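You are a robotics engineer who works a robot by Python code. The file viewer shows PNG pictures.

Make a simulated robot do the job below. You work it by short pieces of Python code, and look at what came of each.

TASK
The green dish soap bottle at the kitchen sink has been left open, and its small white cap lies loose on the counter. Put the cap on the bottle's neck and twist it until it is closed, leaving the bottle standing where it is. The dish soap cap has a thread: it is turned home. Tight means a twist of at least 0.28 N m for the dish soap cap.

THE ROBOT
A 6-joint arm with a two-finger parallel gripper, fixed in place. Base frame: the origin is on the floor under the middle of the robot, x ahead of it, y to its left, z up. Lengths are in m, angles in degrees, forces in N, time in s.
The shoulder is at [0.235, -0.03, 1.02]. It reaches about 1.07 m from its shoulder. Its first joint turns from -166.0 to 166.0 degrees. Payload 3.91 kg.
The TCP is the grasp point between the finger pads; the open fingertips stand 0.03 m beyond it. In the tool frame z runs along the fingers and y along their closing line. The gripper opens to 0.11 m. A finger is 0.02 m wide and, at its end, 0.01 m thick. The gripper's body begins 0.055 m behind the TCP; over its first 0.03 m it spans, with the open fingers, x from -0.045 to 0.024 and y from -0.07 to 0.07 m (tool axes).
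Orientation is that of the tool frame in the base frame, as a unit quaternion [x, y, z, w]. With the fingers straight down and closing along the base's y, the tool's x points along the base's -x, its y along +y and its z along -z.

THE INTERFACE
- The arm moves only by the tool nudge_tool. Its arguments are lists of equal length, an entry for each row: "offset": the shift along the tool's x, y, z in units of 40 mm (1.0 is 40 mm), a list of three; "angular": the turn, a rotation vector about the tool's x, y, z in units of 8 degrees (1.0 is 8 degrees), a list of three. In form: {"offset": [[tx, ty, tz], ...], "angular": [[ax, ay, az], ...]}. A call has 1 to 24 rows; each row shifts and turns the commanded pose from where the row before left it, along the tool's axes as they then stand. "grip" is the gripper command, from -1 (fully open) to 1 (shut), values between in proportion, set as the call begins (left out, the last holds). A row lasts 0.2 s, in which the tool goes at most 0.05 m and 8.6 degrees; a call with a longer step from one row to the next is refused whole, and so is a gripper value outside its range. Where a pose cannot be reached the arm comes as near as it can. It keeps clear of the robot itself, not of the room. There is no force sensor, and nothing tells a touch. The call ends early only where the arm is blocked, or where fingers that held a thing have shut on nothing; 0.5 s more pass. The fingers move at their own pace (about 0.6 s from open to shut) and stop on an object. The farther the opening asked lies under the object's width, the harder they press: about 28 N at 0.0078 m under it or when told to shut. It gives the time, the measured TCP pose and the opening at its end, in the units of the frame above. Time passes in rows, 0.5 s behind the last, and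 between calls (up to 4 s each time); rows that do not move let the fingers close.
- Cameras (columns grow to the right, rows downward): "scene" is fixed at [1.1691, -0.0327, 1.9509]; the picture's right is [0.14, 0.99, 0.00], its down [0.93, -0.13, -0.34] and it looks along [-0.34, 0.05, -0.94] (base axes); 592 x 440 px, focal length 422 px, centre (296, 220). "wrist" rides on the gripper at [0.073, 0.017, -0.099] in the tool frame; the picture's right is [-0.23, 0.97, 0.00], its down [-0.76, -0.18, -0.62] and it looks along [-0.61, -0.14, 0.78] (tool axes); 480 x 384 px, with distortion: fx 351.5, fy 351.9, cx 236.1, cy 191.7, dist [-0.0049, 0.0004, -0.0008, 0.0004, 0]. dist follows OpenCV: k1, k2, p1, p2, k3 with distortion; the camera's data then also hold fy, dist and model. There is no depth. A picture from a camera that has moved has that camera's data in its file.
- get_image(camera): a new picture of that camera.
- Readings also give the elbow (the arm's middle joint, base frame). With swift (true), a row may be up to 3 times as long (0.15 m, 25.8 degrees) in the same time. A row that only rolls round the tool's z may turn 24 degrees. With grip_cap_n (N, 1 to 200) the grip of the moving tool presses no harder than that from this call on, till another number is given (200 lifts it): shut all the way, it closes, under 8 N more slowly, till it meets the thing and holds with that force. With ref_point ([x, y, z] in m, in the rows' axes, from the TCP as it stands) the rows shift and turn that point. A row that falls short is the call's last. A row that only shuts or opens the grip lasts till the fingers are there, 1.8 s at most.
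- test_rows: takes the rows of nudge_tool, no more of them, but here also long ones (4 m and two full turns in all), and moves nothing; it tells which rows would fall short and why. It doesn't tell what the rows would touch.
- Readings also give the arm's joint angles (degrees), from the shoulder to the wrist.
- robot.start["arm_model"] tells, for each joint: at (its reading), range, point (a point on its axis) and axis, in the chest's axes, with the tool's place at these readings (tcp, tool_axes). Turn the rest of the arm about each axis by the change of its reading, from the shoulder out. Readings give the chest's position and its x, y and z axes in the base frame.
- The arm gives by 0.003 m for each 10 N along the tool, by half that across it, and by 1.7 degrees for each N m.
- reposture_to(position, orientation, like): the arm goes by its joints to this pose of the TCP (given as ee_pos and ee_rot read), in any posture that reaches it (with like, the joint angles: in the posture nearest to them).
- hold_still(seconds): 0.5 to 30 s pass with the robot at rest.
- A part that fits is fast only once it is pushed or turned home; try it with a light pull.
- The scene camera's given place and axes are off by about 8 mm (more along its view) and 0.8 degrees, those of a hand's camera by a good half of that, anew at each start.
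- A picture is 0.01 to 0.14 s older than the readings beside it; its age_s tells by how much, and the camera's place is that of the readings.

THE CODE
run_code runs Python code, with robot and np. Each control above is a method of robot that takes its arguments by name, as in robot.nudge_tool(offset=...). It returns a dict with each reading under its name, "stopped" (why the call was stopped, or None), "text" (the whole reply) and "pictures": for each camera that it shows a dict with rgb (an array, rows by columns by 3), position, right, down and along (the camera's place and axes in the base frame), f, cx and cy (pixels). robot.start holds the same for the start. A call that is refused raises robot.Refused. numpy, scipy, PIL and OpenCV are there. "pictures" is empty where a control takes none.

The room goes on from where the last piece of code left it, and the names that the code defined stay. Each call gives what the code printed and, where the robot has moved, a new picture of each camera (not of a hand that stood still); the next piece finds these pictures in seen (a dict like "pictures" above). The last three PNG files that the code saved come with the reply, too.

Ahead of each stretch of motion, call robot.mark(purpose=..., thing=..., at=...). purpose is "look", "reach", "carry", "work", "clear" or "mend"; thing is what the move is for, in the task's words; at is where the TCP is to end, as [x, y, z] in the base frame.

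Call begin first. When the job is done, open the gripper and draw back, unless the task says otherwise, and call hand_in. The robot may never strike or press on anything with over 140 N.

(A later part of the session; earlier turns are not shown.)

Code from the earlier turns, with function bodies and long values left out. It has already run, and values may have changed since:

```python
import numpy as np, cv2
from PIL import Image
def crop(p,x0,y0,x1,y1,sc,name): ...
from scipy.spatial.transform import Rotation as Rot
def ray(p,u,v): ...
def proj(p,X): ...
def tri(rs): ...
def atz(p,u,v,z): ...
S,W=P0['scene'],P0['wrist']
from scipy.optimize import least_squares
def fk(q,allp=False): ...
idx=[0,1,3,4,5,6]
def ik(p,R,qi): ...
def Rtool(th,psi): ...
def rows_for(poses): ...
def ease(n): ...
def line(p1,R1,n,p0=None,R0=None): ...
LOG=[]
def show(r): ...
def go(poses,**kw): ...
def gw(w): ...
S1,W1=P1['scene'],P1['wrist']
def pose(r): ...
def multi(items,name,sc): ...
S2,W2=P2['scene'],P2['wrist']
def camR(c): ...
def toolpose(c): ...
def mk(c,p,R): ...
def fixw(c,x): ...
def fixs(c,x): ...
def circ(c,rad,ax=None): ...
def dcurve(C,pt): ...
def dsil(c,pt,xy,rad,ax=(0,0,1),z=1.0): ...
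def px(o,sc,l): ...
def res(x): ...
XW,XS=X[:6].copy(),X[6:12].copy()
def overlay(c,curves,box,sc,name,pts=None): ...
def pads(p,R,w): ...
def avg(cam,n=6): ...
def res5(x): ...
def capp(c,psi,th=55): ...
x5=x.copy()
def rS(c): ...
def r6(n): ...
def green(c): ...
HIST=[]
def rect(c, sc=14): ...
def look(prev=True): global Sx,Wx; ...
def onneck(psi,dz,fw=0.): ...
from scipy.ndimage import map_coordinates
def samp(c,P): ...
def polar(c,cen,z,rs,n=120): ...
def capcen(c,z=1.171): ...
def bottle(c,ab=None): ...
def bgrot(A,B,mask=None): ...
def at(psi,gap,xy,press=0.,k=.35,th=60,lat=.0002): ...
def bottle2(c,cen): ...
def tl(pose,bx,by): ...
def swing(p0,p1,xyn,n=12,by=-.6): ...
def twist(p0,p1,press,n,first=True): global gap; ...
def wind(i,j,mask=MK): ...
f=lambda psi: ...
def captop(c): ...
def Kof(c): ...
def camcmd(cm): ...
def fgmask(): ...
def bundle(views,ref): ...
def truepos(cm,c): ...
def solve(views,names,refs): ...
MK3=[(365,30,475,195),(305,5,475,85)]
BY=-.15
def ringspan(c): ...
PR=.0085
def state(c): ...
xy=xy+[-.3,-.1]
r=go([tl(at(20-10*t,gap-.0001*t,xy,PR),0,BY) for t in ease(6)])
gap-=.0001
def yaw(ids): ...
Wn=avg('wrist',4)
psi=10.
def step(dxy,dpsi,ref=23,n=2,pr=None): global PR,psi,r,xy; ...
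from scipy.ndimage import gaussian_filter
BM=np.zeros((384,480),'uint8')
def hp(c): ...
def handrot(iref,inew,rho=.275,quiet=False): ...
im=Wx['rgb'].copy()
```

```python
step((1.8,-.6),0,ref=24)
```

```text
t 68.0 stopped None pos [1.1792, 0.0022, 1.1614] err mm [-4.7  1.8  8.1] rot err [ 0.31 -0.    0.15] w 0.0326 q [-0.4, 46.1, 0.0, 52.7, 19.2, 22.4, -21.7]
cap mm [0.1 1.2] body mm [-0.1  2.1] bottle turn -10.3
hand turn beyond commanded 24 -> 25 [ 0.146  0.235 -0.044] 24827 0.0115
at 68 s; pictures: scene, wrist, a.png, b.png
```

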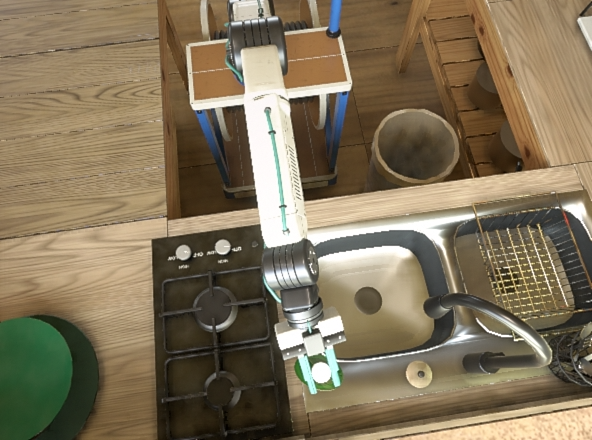

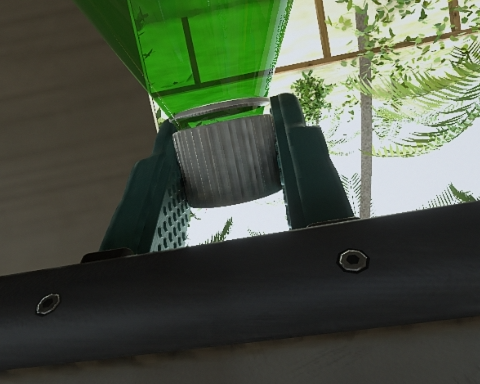

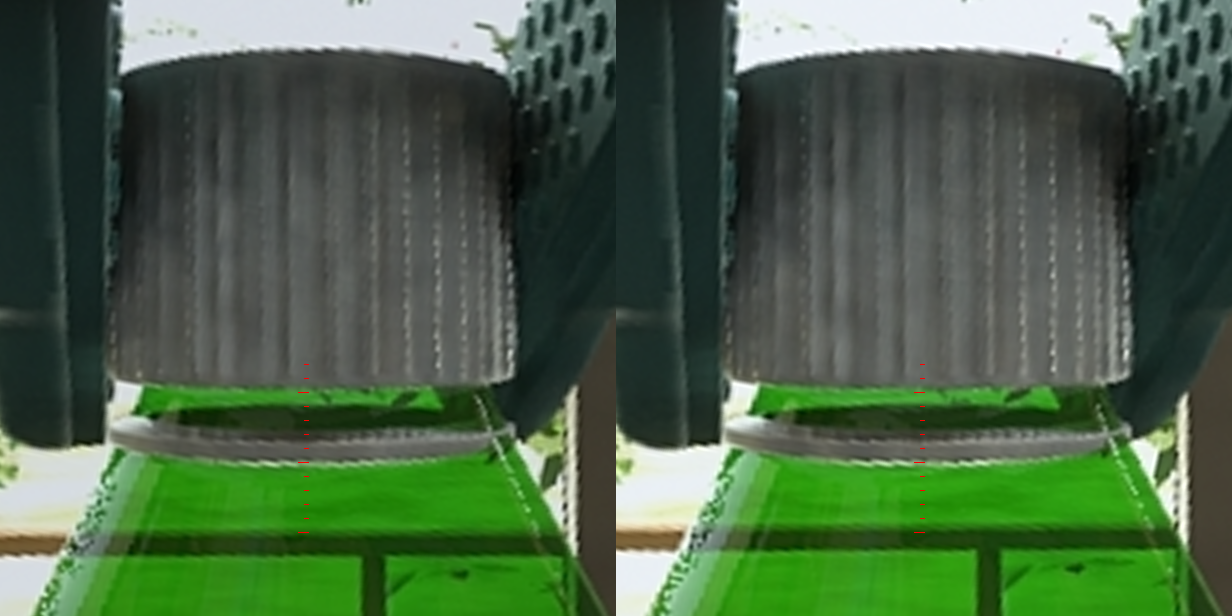

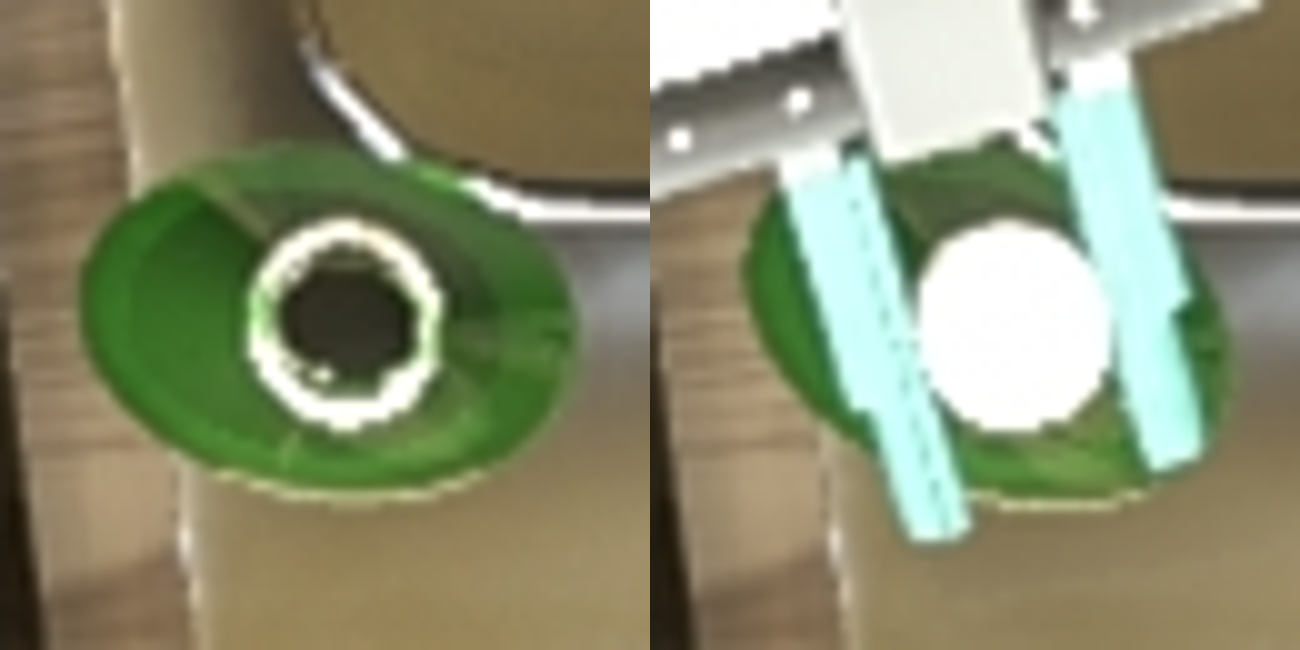

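```python
step((0,0),1.5,ref=25)
```

```text
t 68.9 stopped None pos [1.1804, 0.003, 1.162] err mm [-3.5  2.7  8.7] rot err [ 0.27 -0.36  0.16] w 0.0324 q [-0.8, 45.9, 0.0, 53.2, 15.2, 21.3, -17.2]
cap mm [-0.   1.8] body mm [-0.1  2.4] bottle turn -11.8
hand turn beyond commanded 25 -> 26 [-0.066 -0.242  0.023] 22131 0.0126
at 69 s; pictures: scene, wrist, a.png, b.png
```

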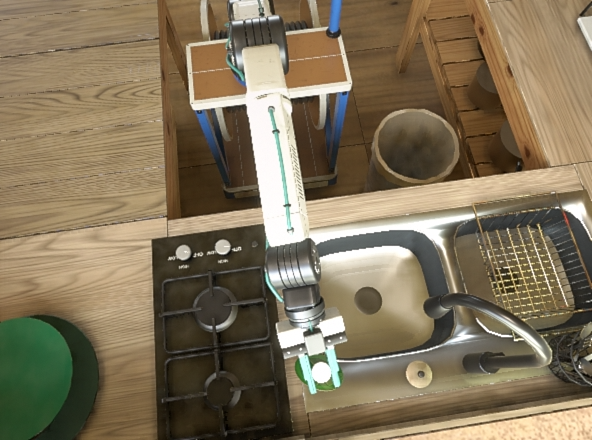

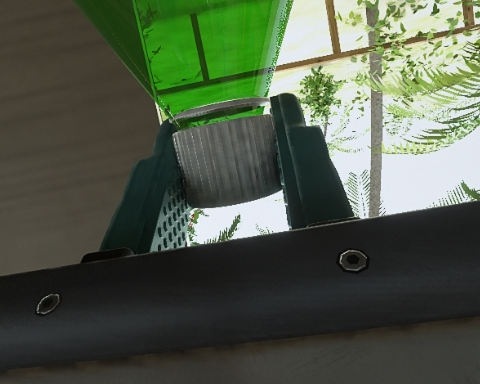

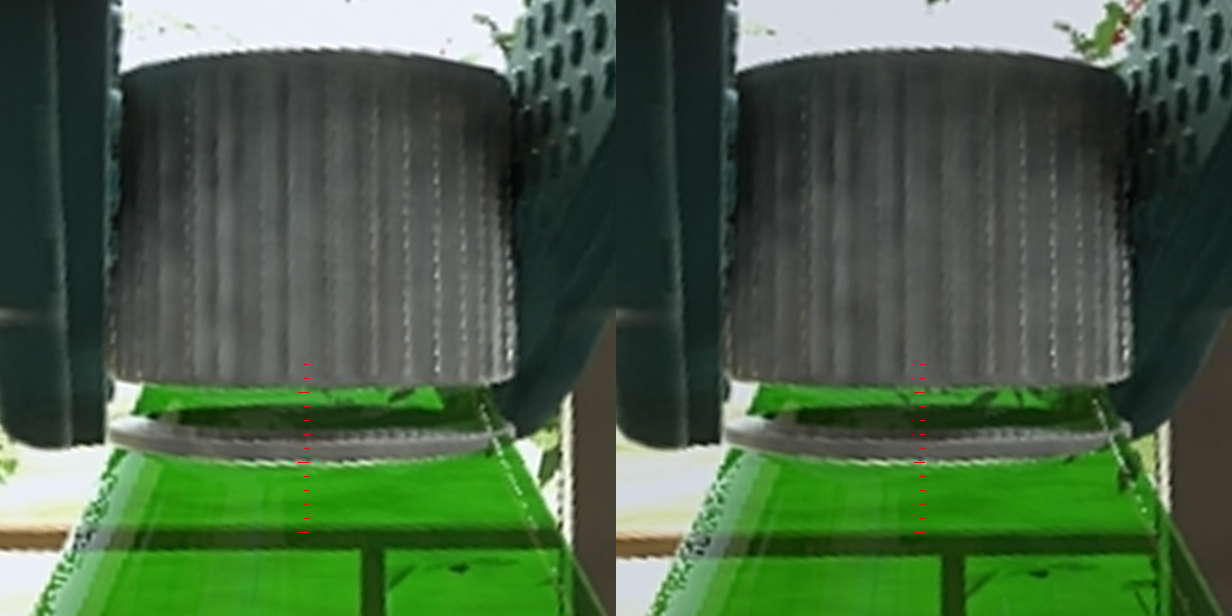

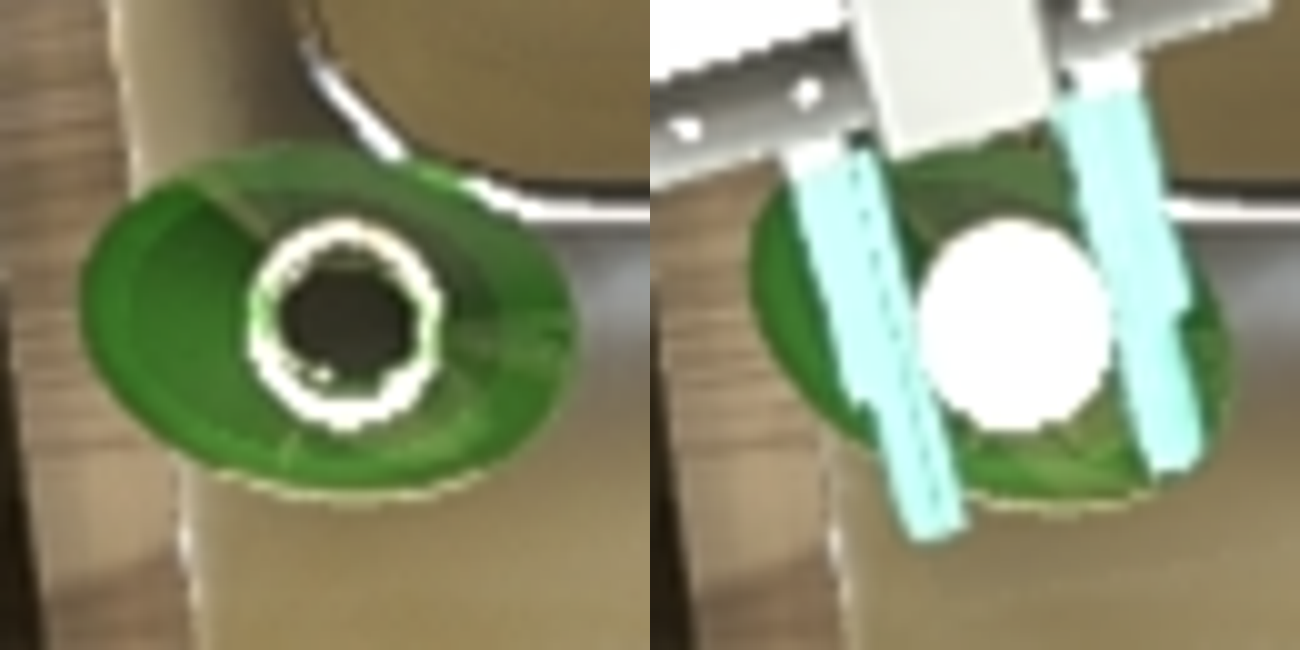

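```python
def probe(dxy,dpsi):
    n=len(HIST)-1
    if np.any(dxy):
        t=step(dxy,0,ref=n);print('  shift',dxy,'lean change mm',(np.array([t[1],-t[0]])*4.7).round(2),'D',((capcen(Sx)-x5[7:9])*1000-xy).round(2))
    n=len(HIST)-1;c0=capcen(Sx)
    t=step((0,0),dpsi,ref=n);dL=np.array([t[1],-t[0]])*4.7;dc=(capcen(Sx)-c0)*1000;b=dc-dL;ph=np.radians(dpsi-t[2])
    print('  twist: lag',t[2].round(2),'dL',dL.round(2),'dcap',dc.round(2),'pivot',(np.array([b[1],-b[0]])/ph).round(0),'by tilt only',(np.array([-dL[1],dL[0]])/ph).round(0),'D',((capcen(Sx)-x5[7:9])*1000-xy).round(2))
probe((.8,1.15),1.0)
```

```text
t 69.3 stopped None pos [1.1807, 0.0034, 1.162] err mm [-4.   1.9  8.7] rot err [ 0.24 -0.36 -0.26] w 0.0324 q [-0.8, 46.0, 0.0, 53.1, 14.9, 21.2, -16.7]
cap mm [0.1 2.1] body mm [0.1 2.8] bottle turn -12.1
hand turn beyond commanded 26 -> 27 [ 0.008 -0.046 -0.184] 24859 0.013
  shift (0.8, 1.15) lean change mm [-0.22 -0.04] D [-0.62  1.35]
t 70.1 stopped None pos [1.1806, 0.0023, 1.16] err mm [-4.1  0.9  6.7] rot err [ 0.27 -0.31  0.23] w 0.0324 q [-1.0, 46.1, 0.0, 52.9, 12.7, 21.1, -14.2]
cap mm [1.  1.9] body mm [0.6 2.7] bottle turn -13.0
hand turn beyond commanded 27 -> 28 [0.016 0.018 0.316] 22847 0.0112
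  twist: lag 0.32 dL [ 0.08 -0.08] dcap [ 0.87 -0.12] pivot [ -4. -65.] by tilt only [6. 7.] D [0.25 1.23]
at 70 s; pictures: scene, wrist, a.png, b.png
```

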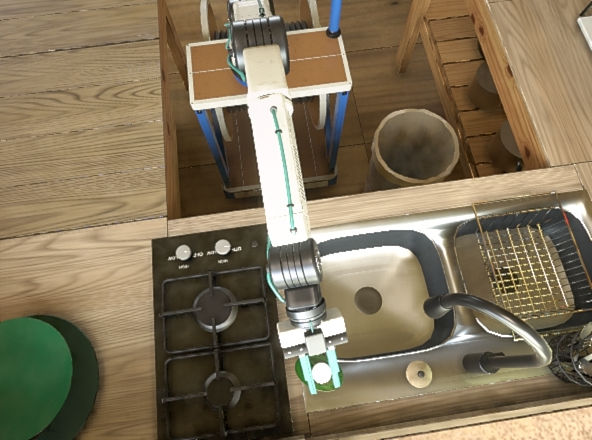

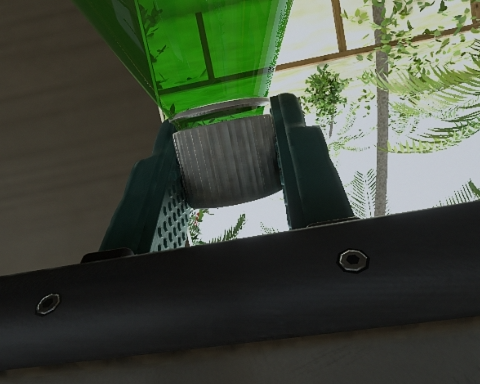

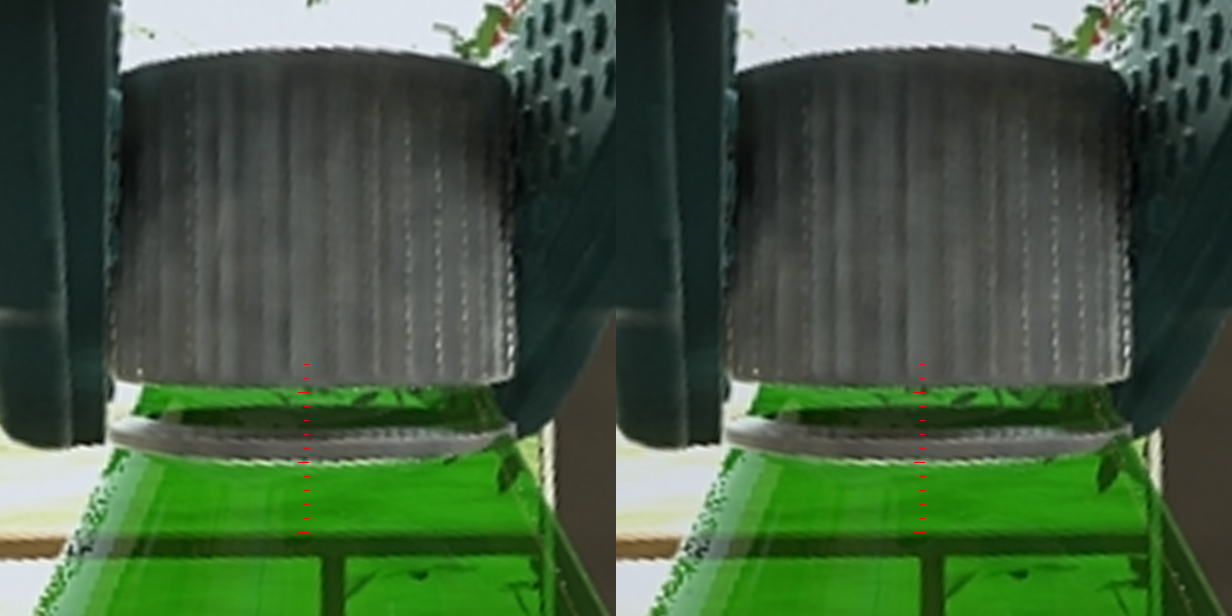

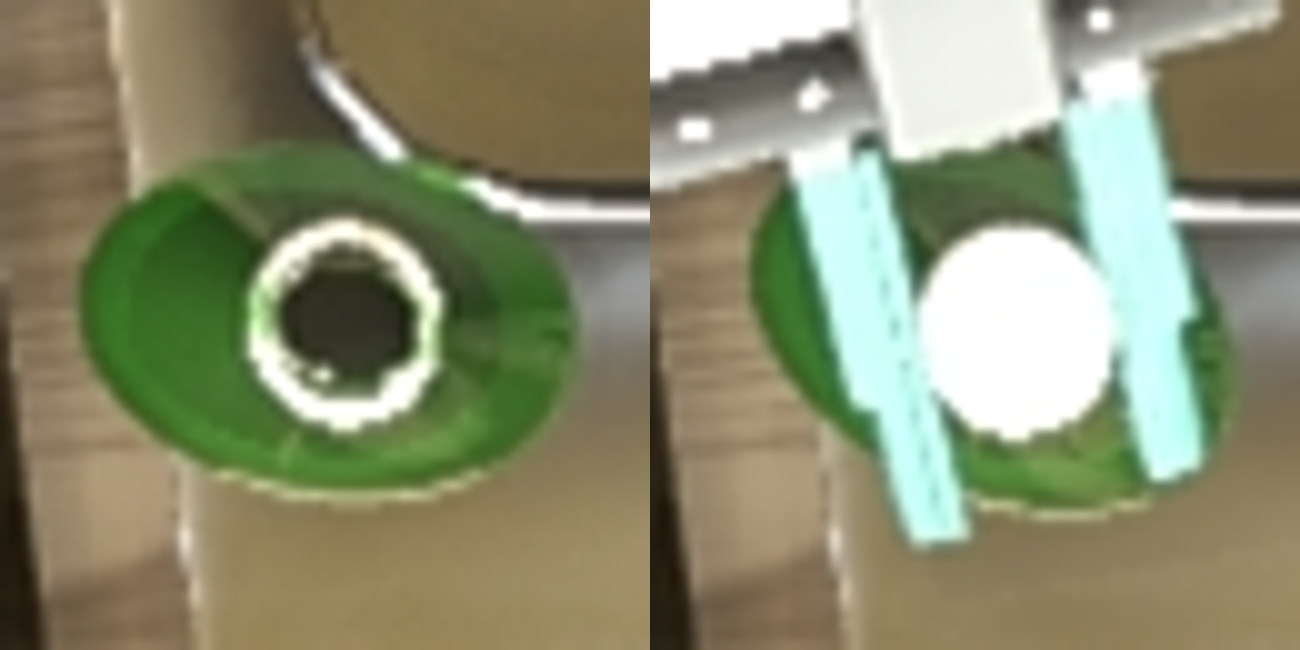

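```python
probe((0,0),1.5);handrot(22,len(HIST)-1)
for c,rr in LOG[-8:]:
    p,R=fk(rr['joint angles']);q=ik(c['p'],c['R'],rr['joint angles'])[0]
    print(((p-c['p'])*1000).round(1),np.degrees(Rot.from_matrix(R@c['R'].T).as_rotvec()).round(2),(rr['joint angles']-q)[idx].round(1))
```

```text
t 70.7 stopped None pos [1.1806, 0.0027, 1.16] err mm [-4.1  1.3  6.7] rot err [ 0.15 -0.32  0.08] w 0.0324 q [-1.4, 46.0, 0.0, 53.1, 7.8, 20.8, -8.7]
cap mm [1.  2.5] body mm [0.6 3. ] bottle turn -14.4
hand turn beyond commanded 28 -> 29 [-0.122  0.043 -0.156] 21911 0.0134
  twist: lag -0.16 dL [0.2  0.57] dcap [0.02 0.58] pivot [0. 6.] by tilt only [-20.   7.] D [0.26 1.81]
hand turn beyond commanded 22 -> 29 [-0.056 -0.162 -0.165] 5340 0.0242
[-2.7 -0.5  5.8] [0.05 0.03 0.14] [ 0.1 -0.6  0.3 -0.1  0.4  0.1]
[-2.2 -0.3  7. ] [ 0.04 -0.3   0.05] [ 0.  -0.6  0.3  0.2  0.1 -0.2]
[-2.3  0.7  6.3] [ 0.19 -0.23 -0.02] [-0.  -0.6  0.3  0.1  0.   0.1]
[-2.8  1.7  7.7] [ 0.28 -0.02  0.06] [-0.1 -0.7  0.2 -0.   0.4  0.3]
[-2.9  2.2  7.4] [ 0.15 -0.28  0.03] [-0.1 -0.7  0.5 -0.  -0.   0.2]
[-3.   0.6  7. ] [ 0.28 -0.33 -0.19] [-0.1 -0.8  0.7 -0.1 -0.2  0.4]
[-2.3  1.1  7.1] [ 0.26 -0.31  0.1 ] [-0.  -0.6  0.4  0.5 -0.  -0.3]
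[-2.8  1.5  6.4] [ 0.17 -0.17 -0.  ] [-0.1 -0.7  0.4 -0.   0.1  0.2]
at 71 s; pictures: scene, wrist, a.png, b.png
```

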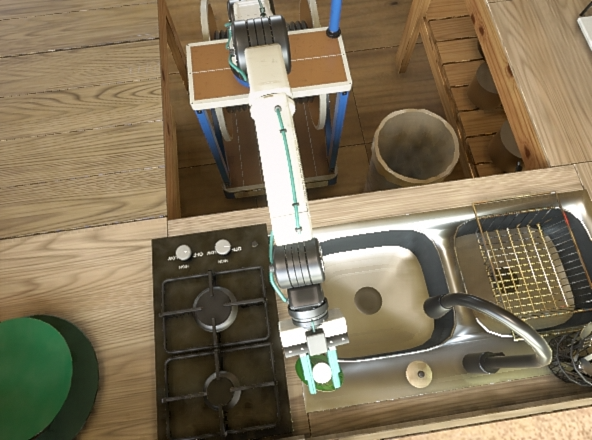

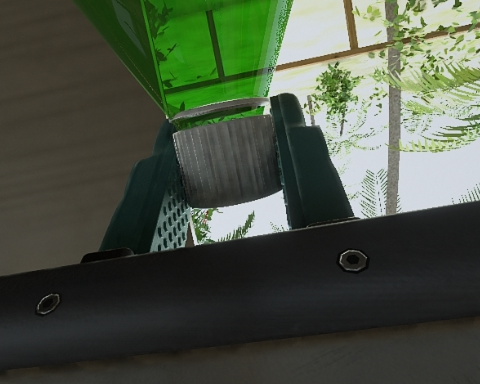

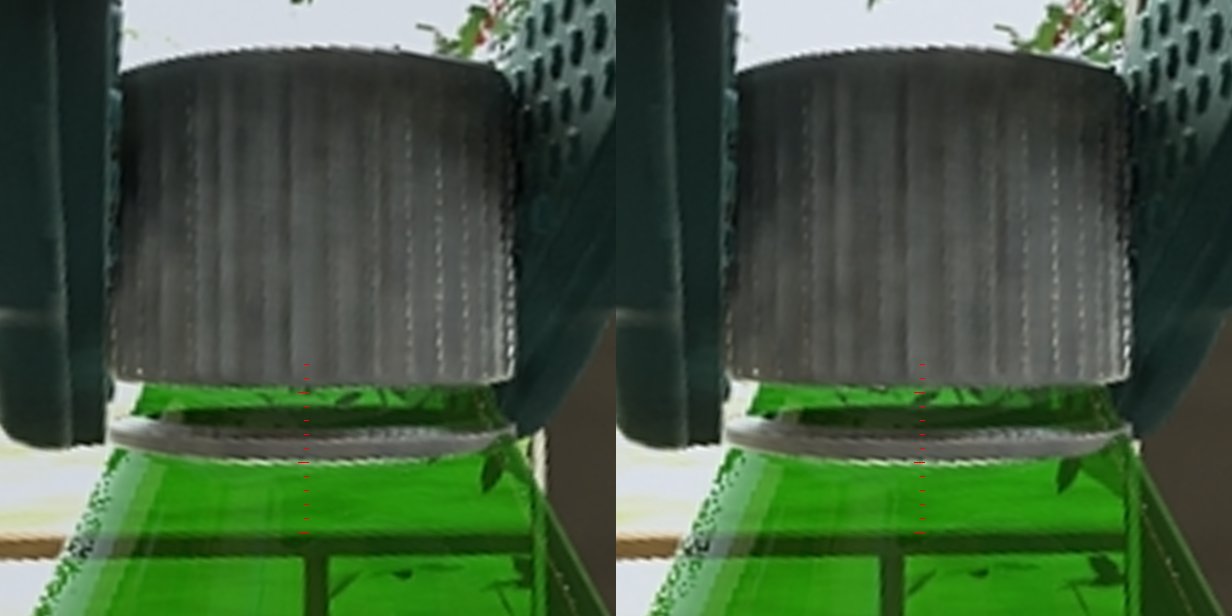

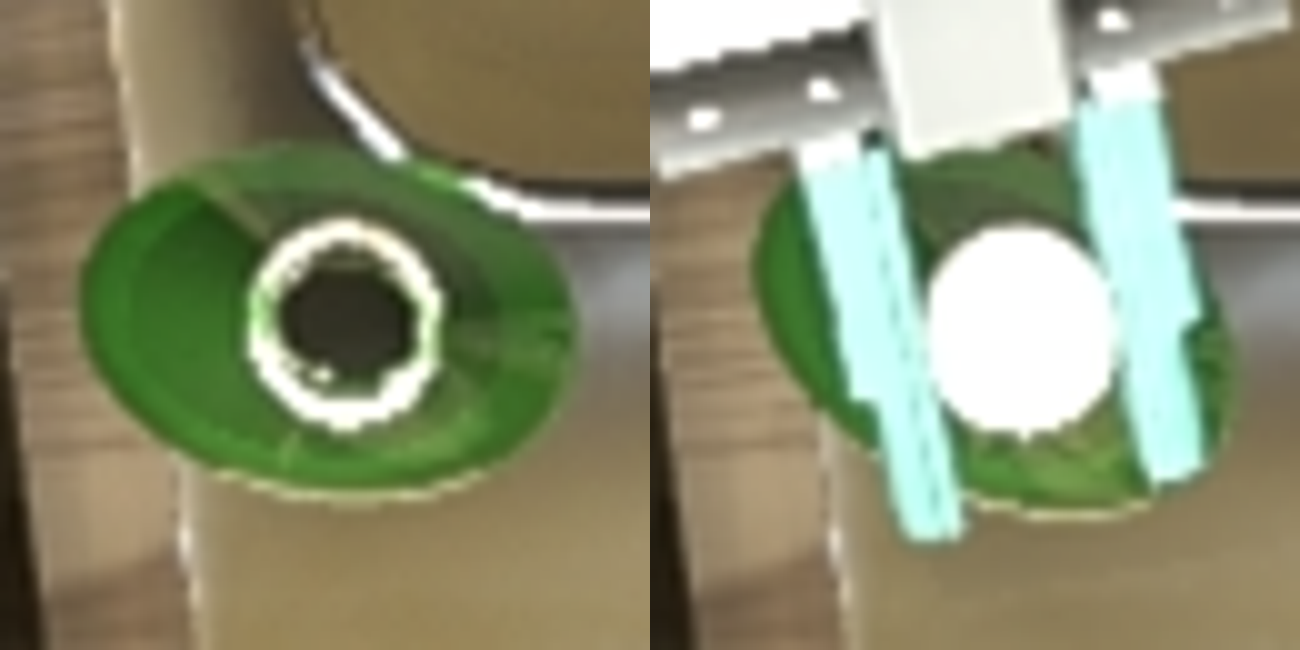

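```python
ids=list(range(21,len(HIST)))
def prof(i):
    im=rect(HIST[i][2]).astype(float)[...,0]
    h=im[140:350].mean(0);h=gaussian_filter(h,2)-gaussian_filter(h,12)
    g=rect(HIST[i][2]).astype(float);v=(g[...,1]-g[...,2])[:,320:380].mean(1);return h,v,g[...,2][:,320:380].mean(1)
def sh1(a,b,lo,hi):
    xs=np.arange(lo,hi);ds=np.arange(-14,14,.1);c=[np.corrcoef(a[xs],np.interp(xs+d,np.arange(len(b)),b))[0,1] for d in ds];return round(ds[np.argmax(c)],1)
for i,j in [(5,6),(6,7),(13,15),(15,16),(16,17),(17,18)]+list(zip(ids[:-1],ids[1:]))+[(22,ids[-1])]:
    A,B=prof(i),prof(j);print(i,j,'ribs px',sh1(A[0],B[0],180,300),sh1(A[0],B[0],300,450),'edge',sh1(A[0],B[0],495,530),'axial px',sh1(A[1],B[1],360,410))
Image.fromarray(np.vstack([rect(HIST[i][2])[330:480] for i in (22,23,26,29)])).resize((1232,1200)).save('a.png')
multi([(W1,(215,0,315,70))],'b.png',12)
Image.fromarray(W2['rgb']).crop((170,85,330,175)).rotate(180).resize((1440,810),Image.BICUBIC).save('c.png')
```

```text
5 6 ribs px 1.1 2.0 edge 0.2 axial px 0.8
6 7 ribs px -8.7 -1.2 edge 1.0 axial px -0.5
13 15 ribs px 5.0 5.1 edge 3.0 axial px 1.9
15 16 ribs px 0.7 0.7 edge 0.4 axial px -0.6
16 17 ribs px 2.0 1.5 edge -0.0 axial px -5.5
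17 18 ribs px 0.2 0.1 edge -0.0 axial px -0.7
21 22 ribs px -0.3 -0.2 edge 0.3 axial px 0.1
22 23 ribs px 0.1 0.4 edge 0.6 axial px -0.1
23 24 ribs px -0.3 -0.1 edge -0.1 axial px 0.6
24 25 ribs px -0.5 -0.5 edge -0.3 axial px -0.8
25 26 ribs px 0.3 0.3 edge 0.3 axial px -0.0
26 27 ribs px 1.3 1.2 edge 0.4 axial px -0.1
27 28 ribs px 0.7 0.6 edge 0.2 axial px -0.3
28 29 ribs px -0.2 -0.1 edge -0.0 axial px 1.0
22 29 ribs px 1.6 2.0 edge 1.0 axial px 0.4
at 71 s; pictures: a.png, b.png, c.png
```

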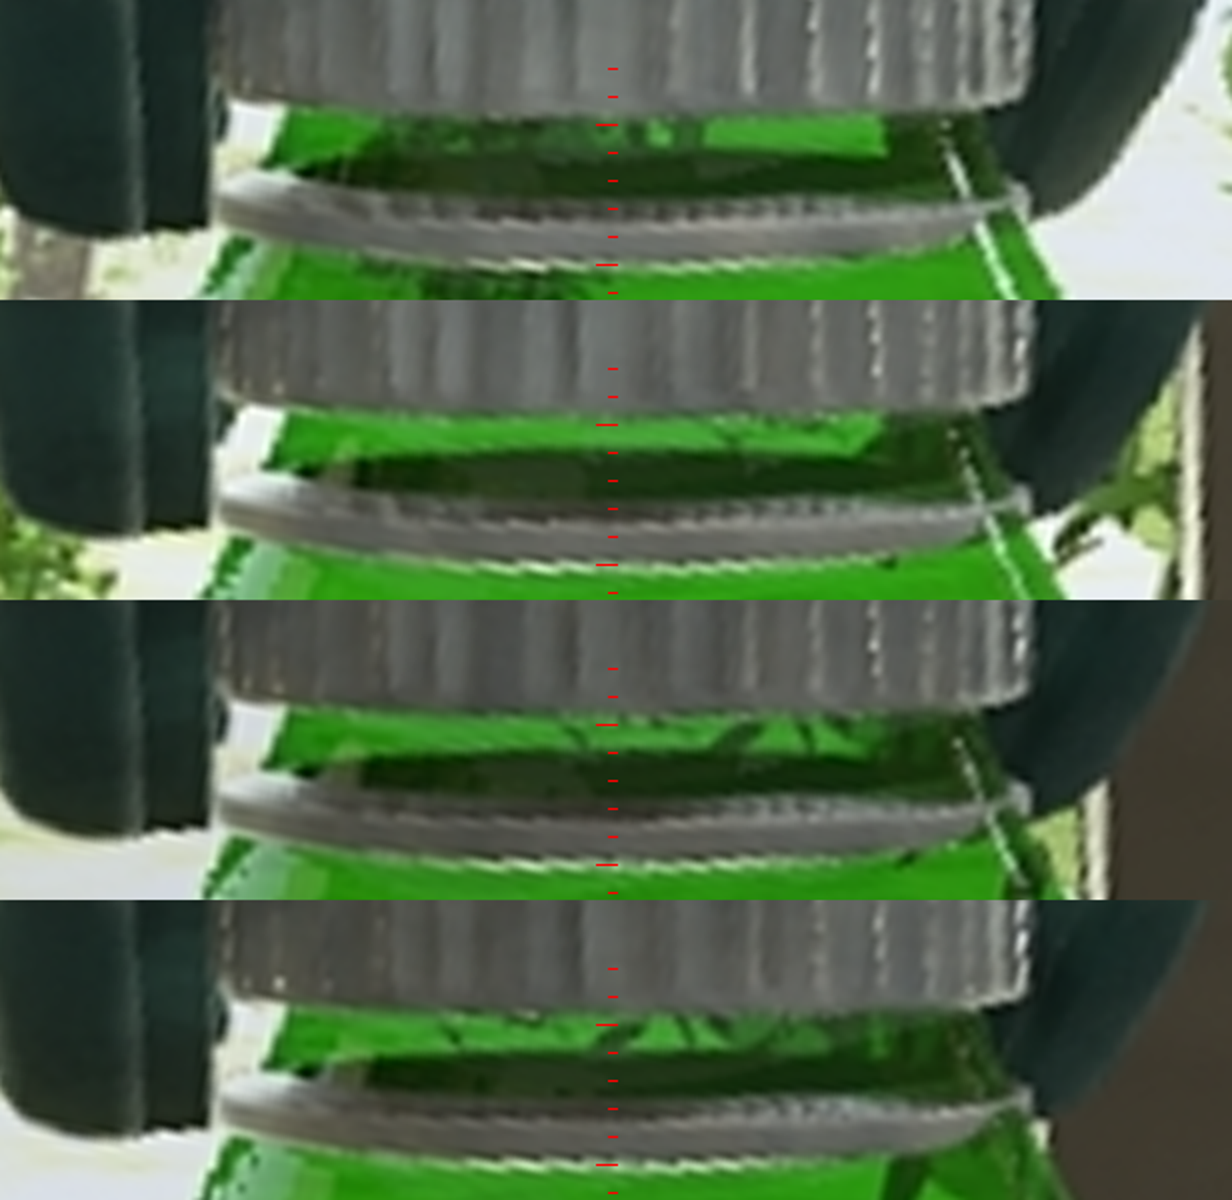

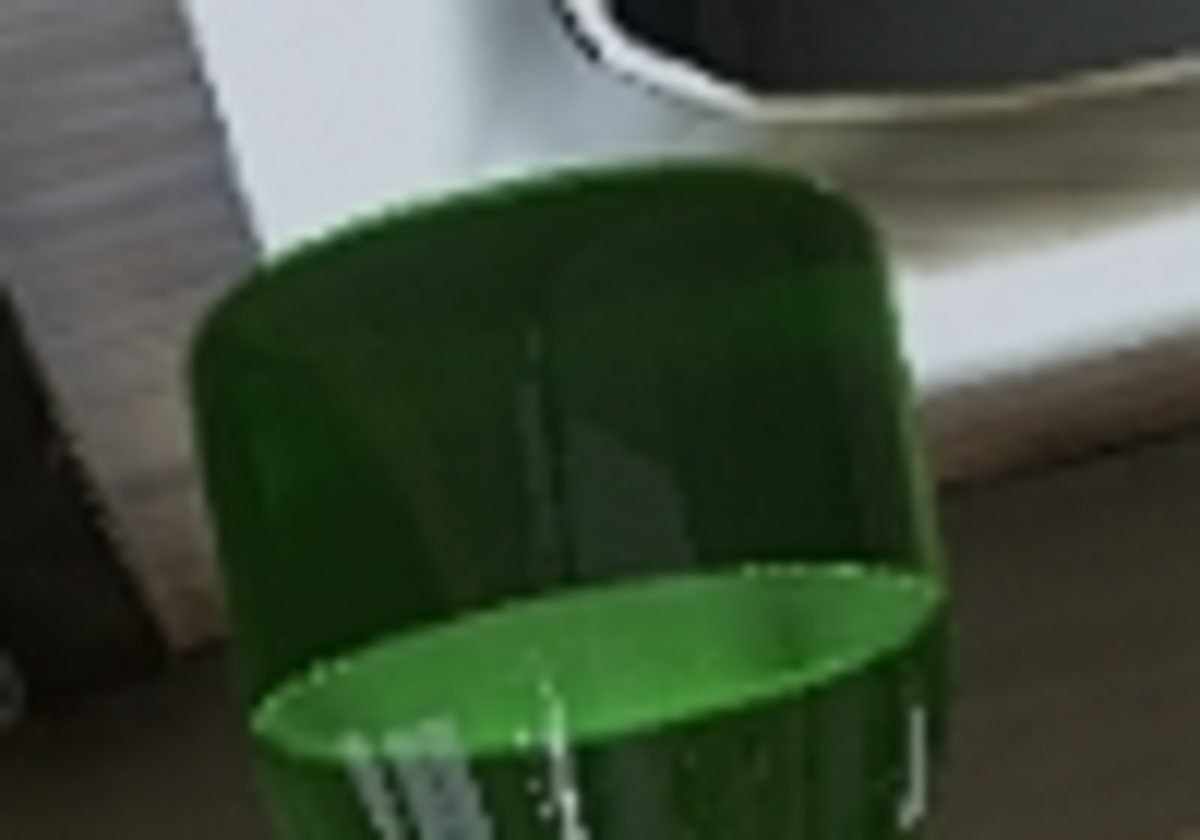

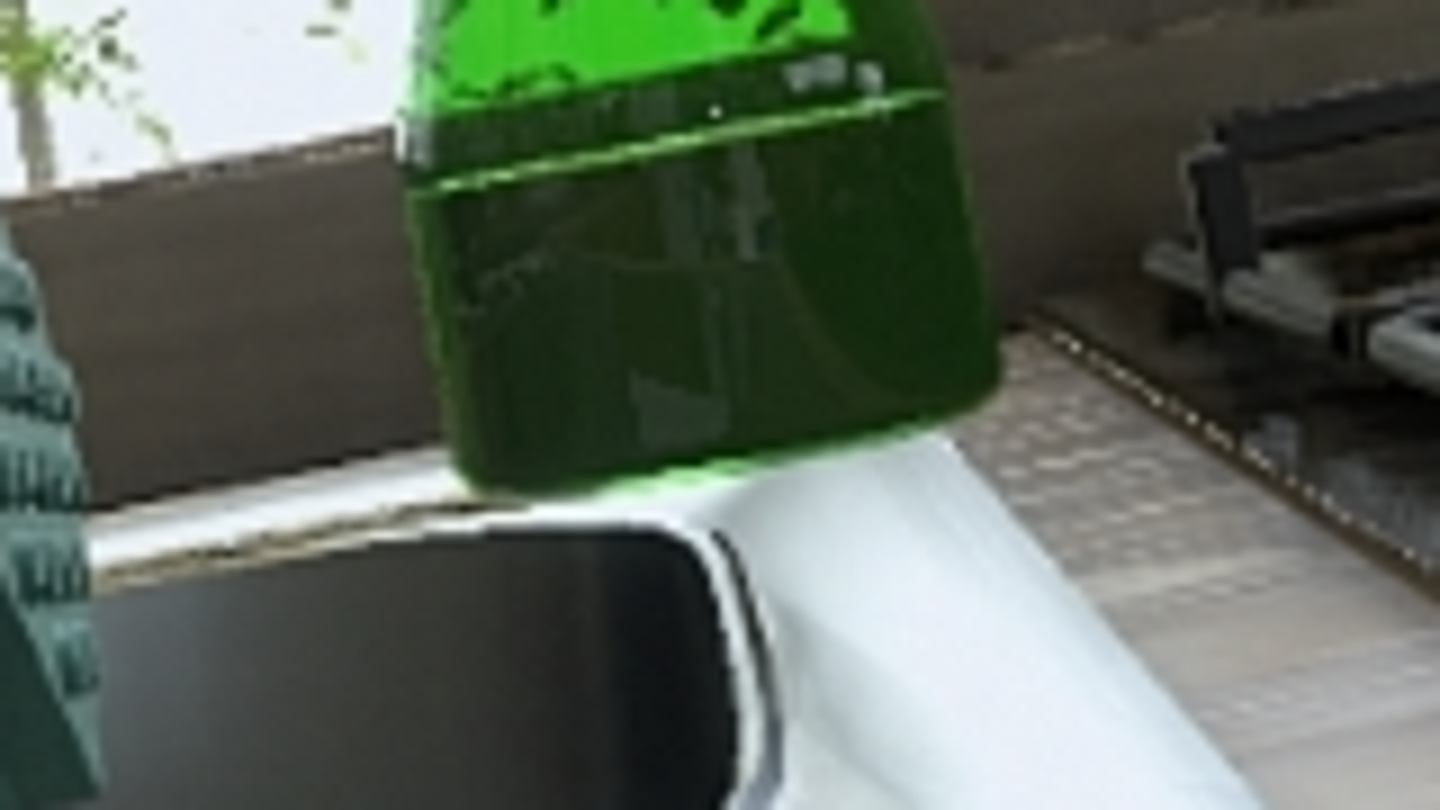

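```python
cs=fixs(S,XS);w1=fixw(W1,XW);w2=fixw(W2,XW)
crop(S,255,320,345,440,9,'a.png')
im=Image.fromarray((255*(W1['rgb']/255.)**.55).astype('uint8')).crop((140,0,300,90)).resize((1440,810),Image.BICUBIC);im.save('b.png')
im=Image.fromarray((255*(W2['rgb']/255.)**.55).astype('uint8')).crop((70,40,240,175)).resize((1360,1080),Image.BICUBIC);im.save('c.png')
```

```text
at 71 s; pictures: a.png, b.png, c.png
```

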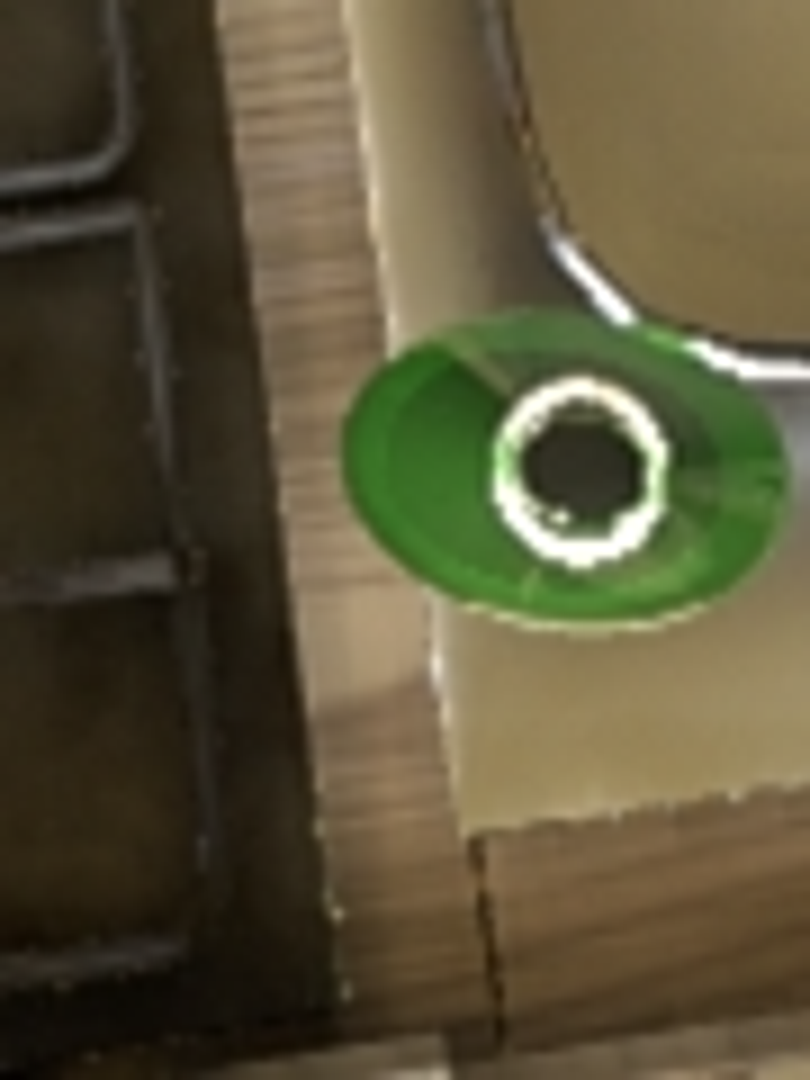

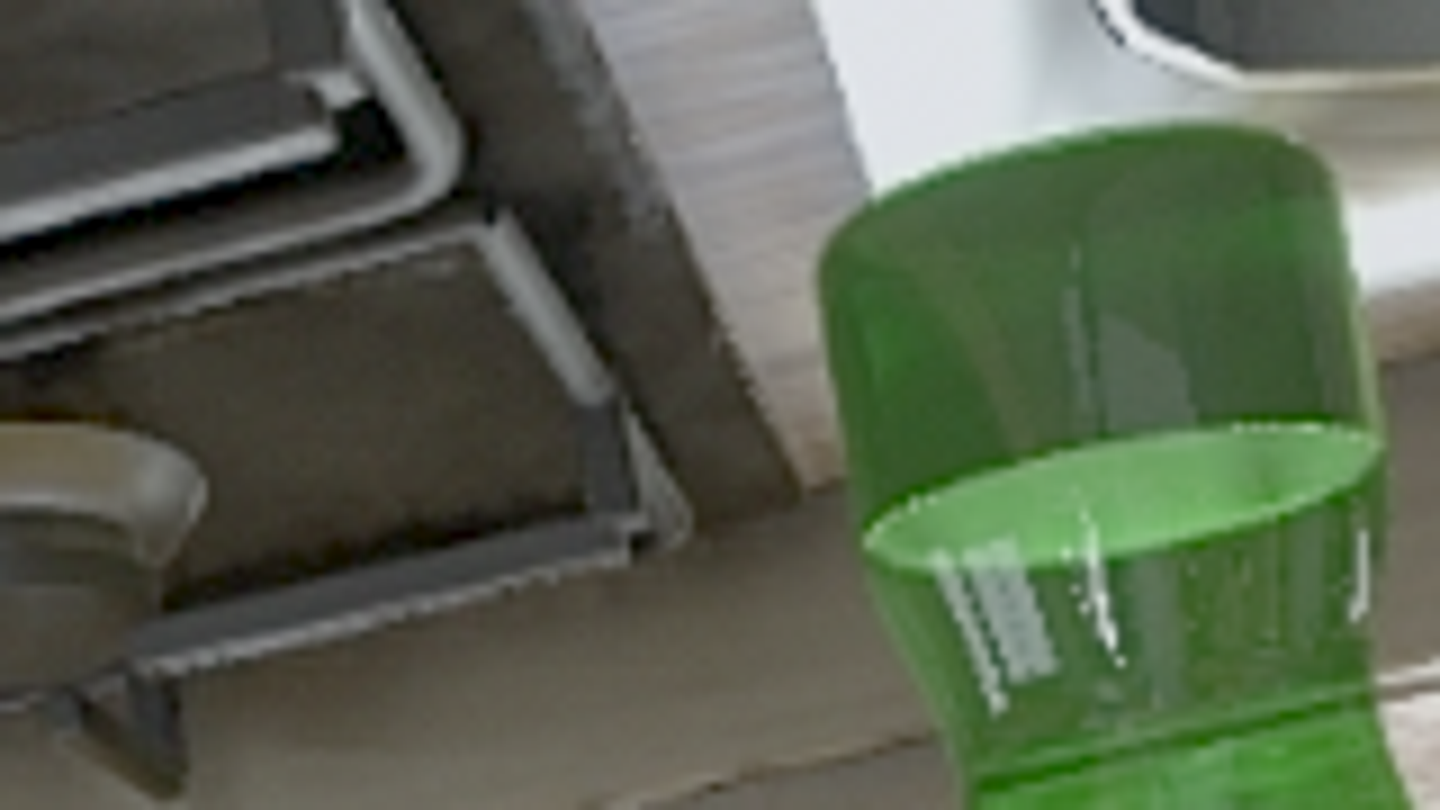

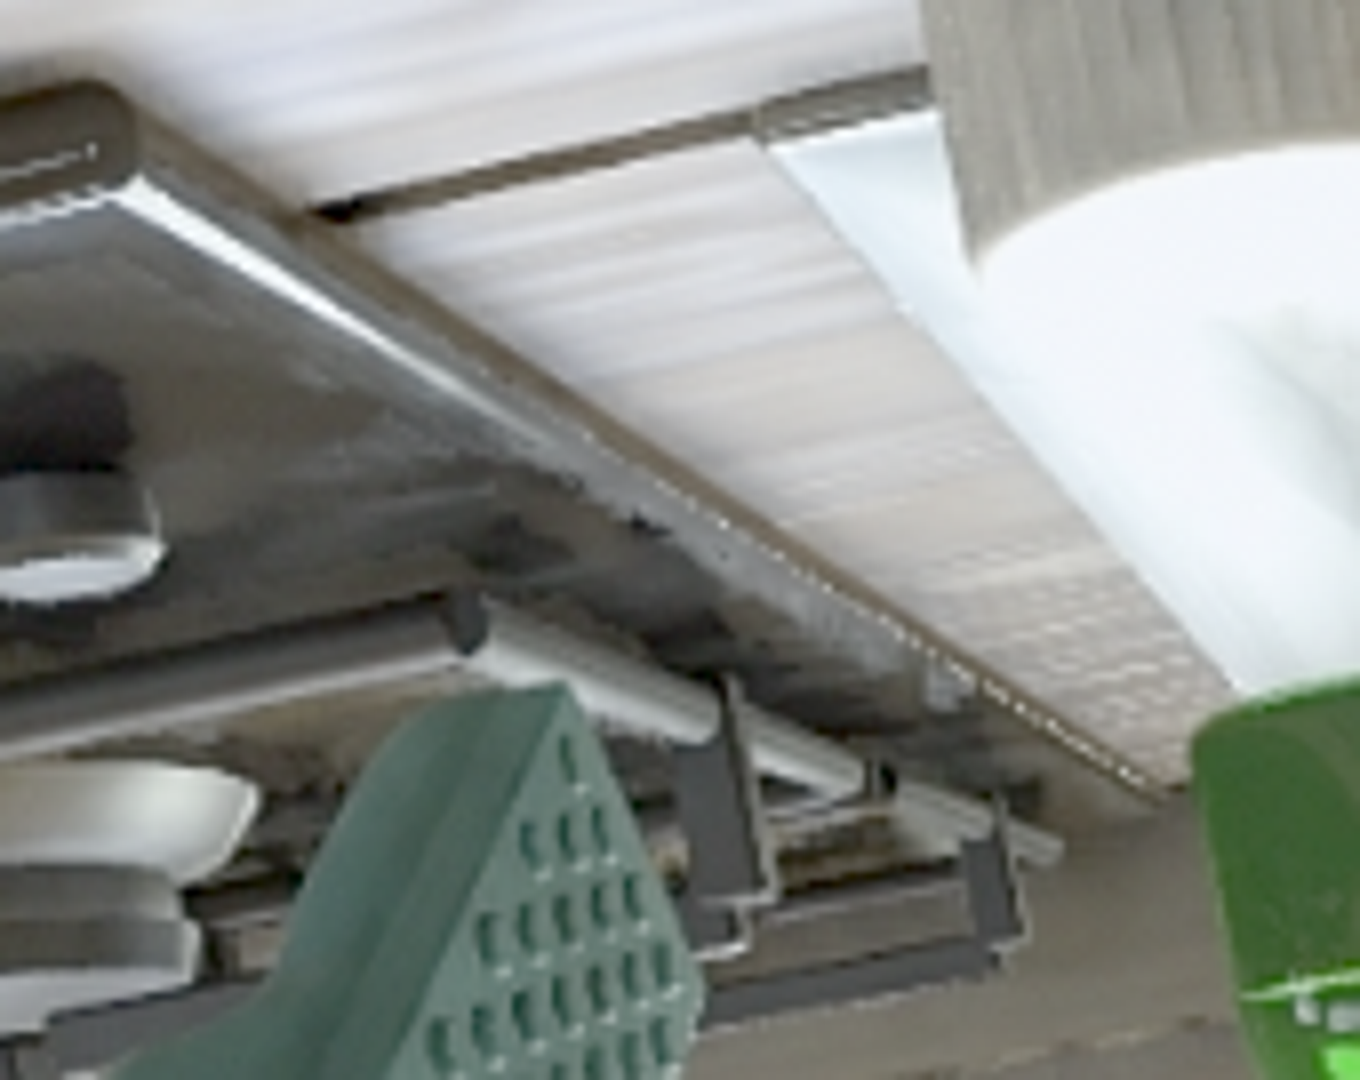

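```python
sh=x5[12:14]
for uv in px((255,320),9,[(228,100),(262,380),(297,640),(335,930)]): print('hob edge',atz(cs,*(uv-sh),.897))
for uv in px((255,320),9,[(165,330),(195,570),(215,800)]): print('grate bar',atz(cs,*(uv-sh),.915))
for uv in px((140,0),9,[(640,130),(720,330),(800,480)]): print('hob edge w1',atz(w1,*uv,.896))
def atx(c,uv,x_): o,d=ray(c,*uv);return o+d*(x_-o[0])/d[0]
for uv in px((70,40),8,[(90,82),(112,195)]): print('hob front',atx(w2,uv,.794))
for uv in px((70,40),8,[(310,208),(700,480),(1160,790)]): print('hob foot w2',atz(w2,*uv,.8965))
for uv in px((140,0),9,[(818,275),(1335,195),(862,545),(1382,445)]): print('bottle side',atx(w1,uv,1.18))
for uv in px((70,40),8,[(1192,745),(1215,712),(1255,692)]): print('bottle foot',atx(w2,uv,1.175))
for uv in px((255,320),9,[(555,235),(630,320),(740,365),(800,370)]): print('basin edge',atz(cs,*(uv-sh),.897))
```

```text
hob edge [ 1.0774 -0.0683  0.897 ]
hob edge [ 1.1494 -0.0688  0.897 ]
hob edge [ 1.2134 -0.0684  0.897 ]
hob edge [ 1.2816 -0.0682  0.897 ]
grate bar [ 1.1339 -0.0915  0.915 ]
grate bar [ 1.1926 -0.0912  0.915 ]
grate bar [ 1.2463 -0.0931  0.915 ]
hob edge w1 [ 1.1144 -0.0663  0.896 ]
hob edge w1 [ 1.2029 -0.0686  0.896 ]
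hob edge w1 [ 1.2946 -0.0667  0.896 ]
hob front [ 0.794  -0.0672  0.8965]
hob front [ 0.794  -0.0673  0.9035]
hob foot w2 [ 0.8216 -0.0655  0.8965]
hob foot w2 [ 0.9186 -0.0664  0.8965]
hob foot w2 [ 1.2885 -0.0667  0.8965]
bottle side [ 1.18   -0.0463  0.8995]
bottle side [1.18   0.0485 0.9078]
bottle side [ 1.18   -0.0474  0.9494]
bottle side [1.18   0.0489 0.9533]
bottle foot [ 1.175  -0.0459  0.9018]
bottle foot [ 1.175  -0.0403  0.8964]
bottle foot [ 1.175  -0.0318  0.8942]
basin edge [1.1244 0.0132 0.897 ]
basin edge [1.1485 0.0293 0.897 ]
basin edge [1.1637 0.056  0.897 ]
basin edge [1.1672 0.0714 0.897 ]
at 71 s; pictures: none, as the robot has not moved
```

```python
xyw=np.array([0.5,-20.5]);psw=38.;BYW=-2.15;g0=gap
poses=[tl(at(psi,g0,xy,PR*t),0,BY) for t in (.55,.15)]+[tl(at(psi,g0+.001,xy),0,BY)]
for t in ease(9):
    lift=.0012*min(1,(1-t)*4)+.0009*t
    poses.append(tl(at(psi+(psw-psi)*t,g0+lift,xy+(xyw-xy)*t),0,BY+(BYW-BY)*t))
gap=g0+.0009
poses+=[tl(at(psw,gap,xyw,.0005),0,BYW)]
o,a=rows_for(poses);t=robot.test_rows(offset=o,angular=a)['text'];print(t)
if 'every row' in t:
    robot.mark(purpose='work',thing='dish soap bottle',at=poses[-1][0].tolist())
    r=go(poses);xy=xyw.copy();psi=psw;BY=BYW;look();state(Sx)
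    multi([(S,(275,340,350,405)),(Sx,(275,340,350,405))],'b.png',9)
```

```text
every row is in reach
t 73.7 stopped None pos [1.1791, -0.0186, 1.1623] err mm [-2.6  1.3  0.1] rot err [-0.08  0.26 -0.12] w 0.0324 q [7.0, 54.9, 0.0, 37.0, 53.4, 49.8, -67.2]
cap mm [ -5.1 -11.9] body mm [  2.1 -19.6] bottle turn 18.9
at 74 s; pictures: scene, wrist, a.png, b.png
```

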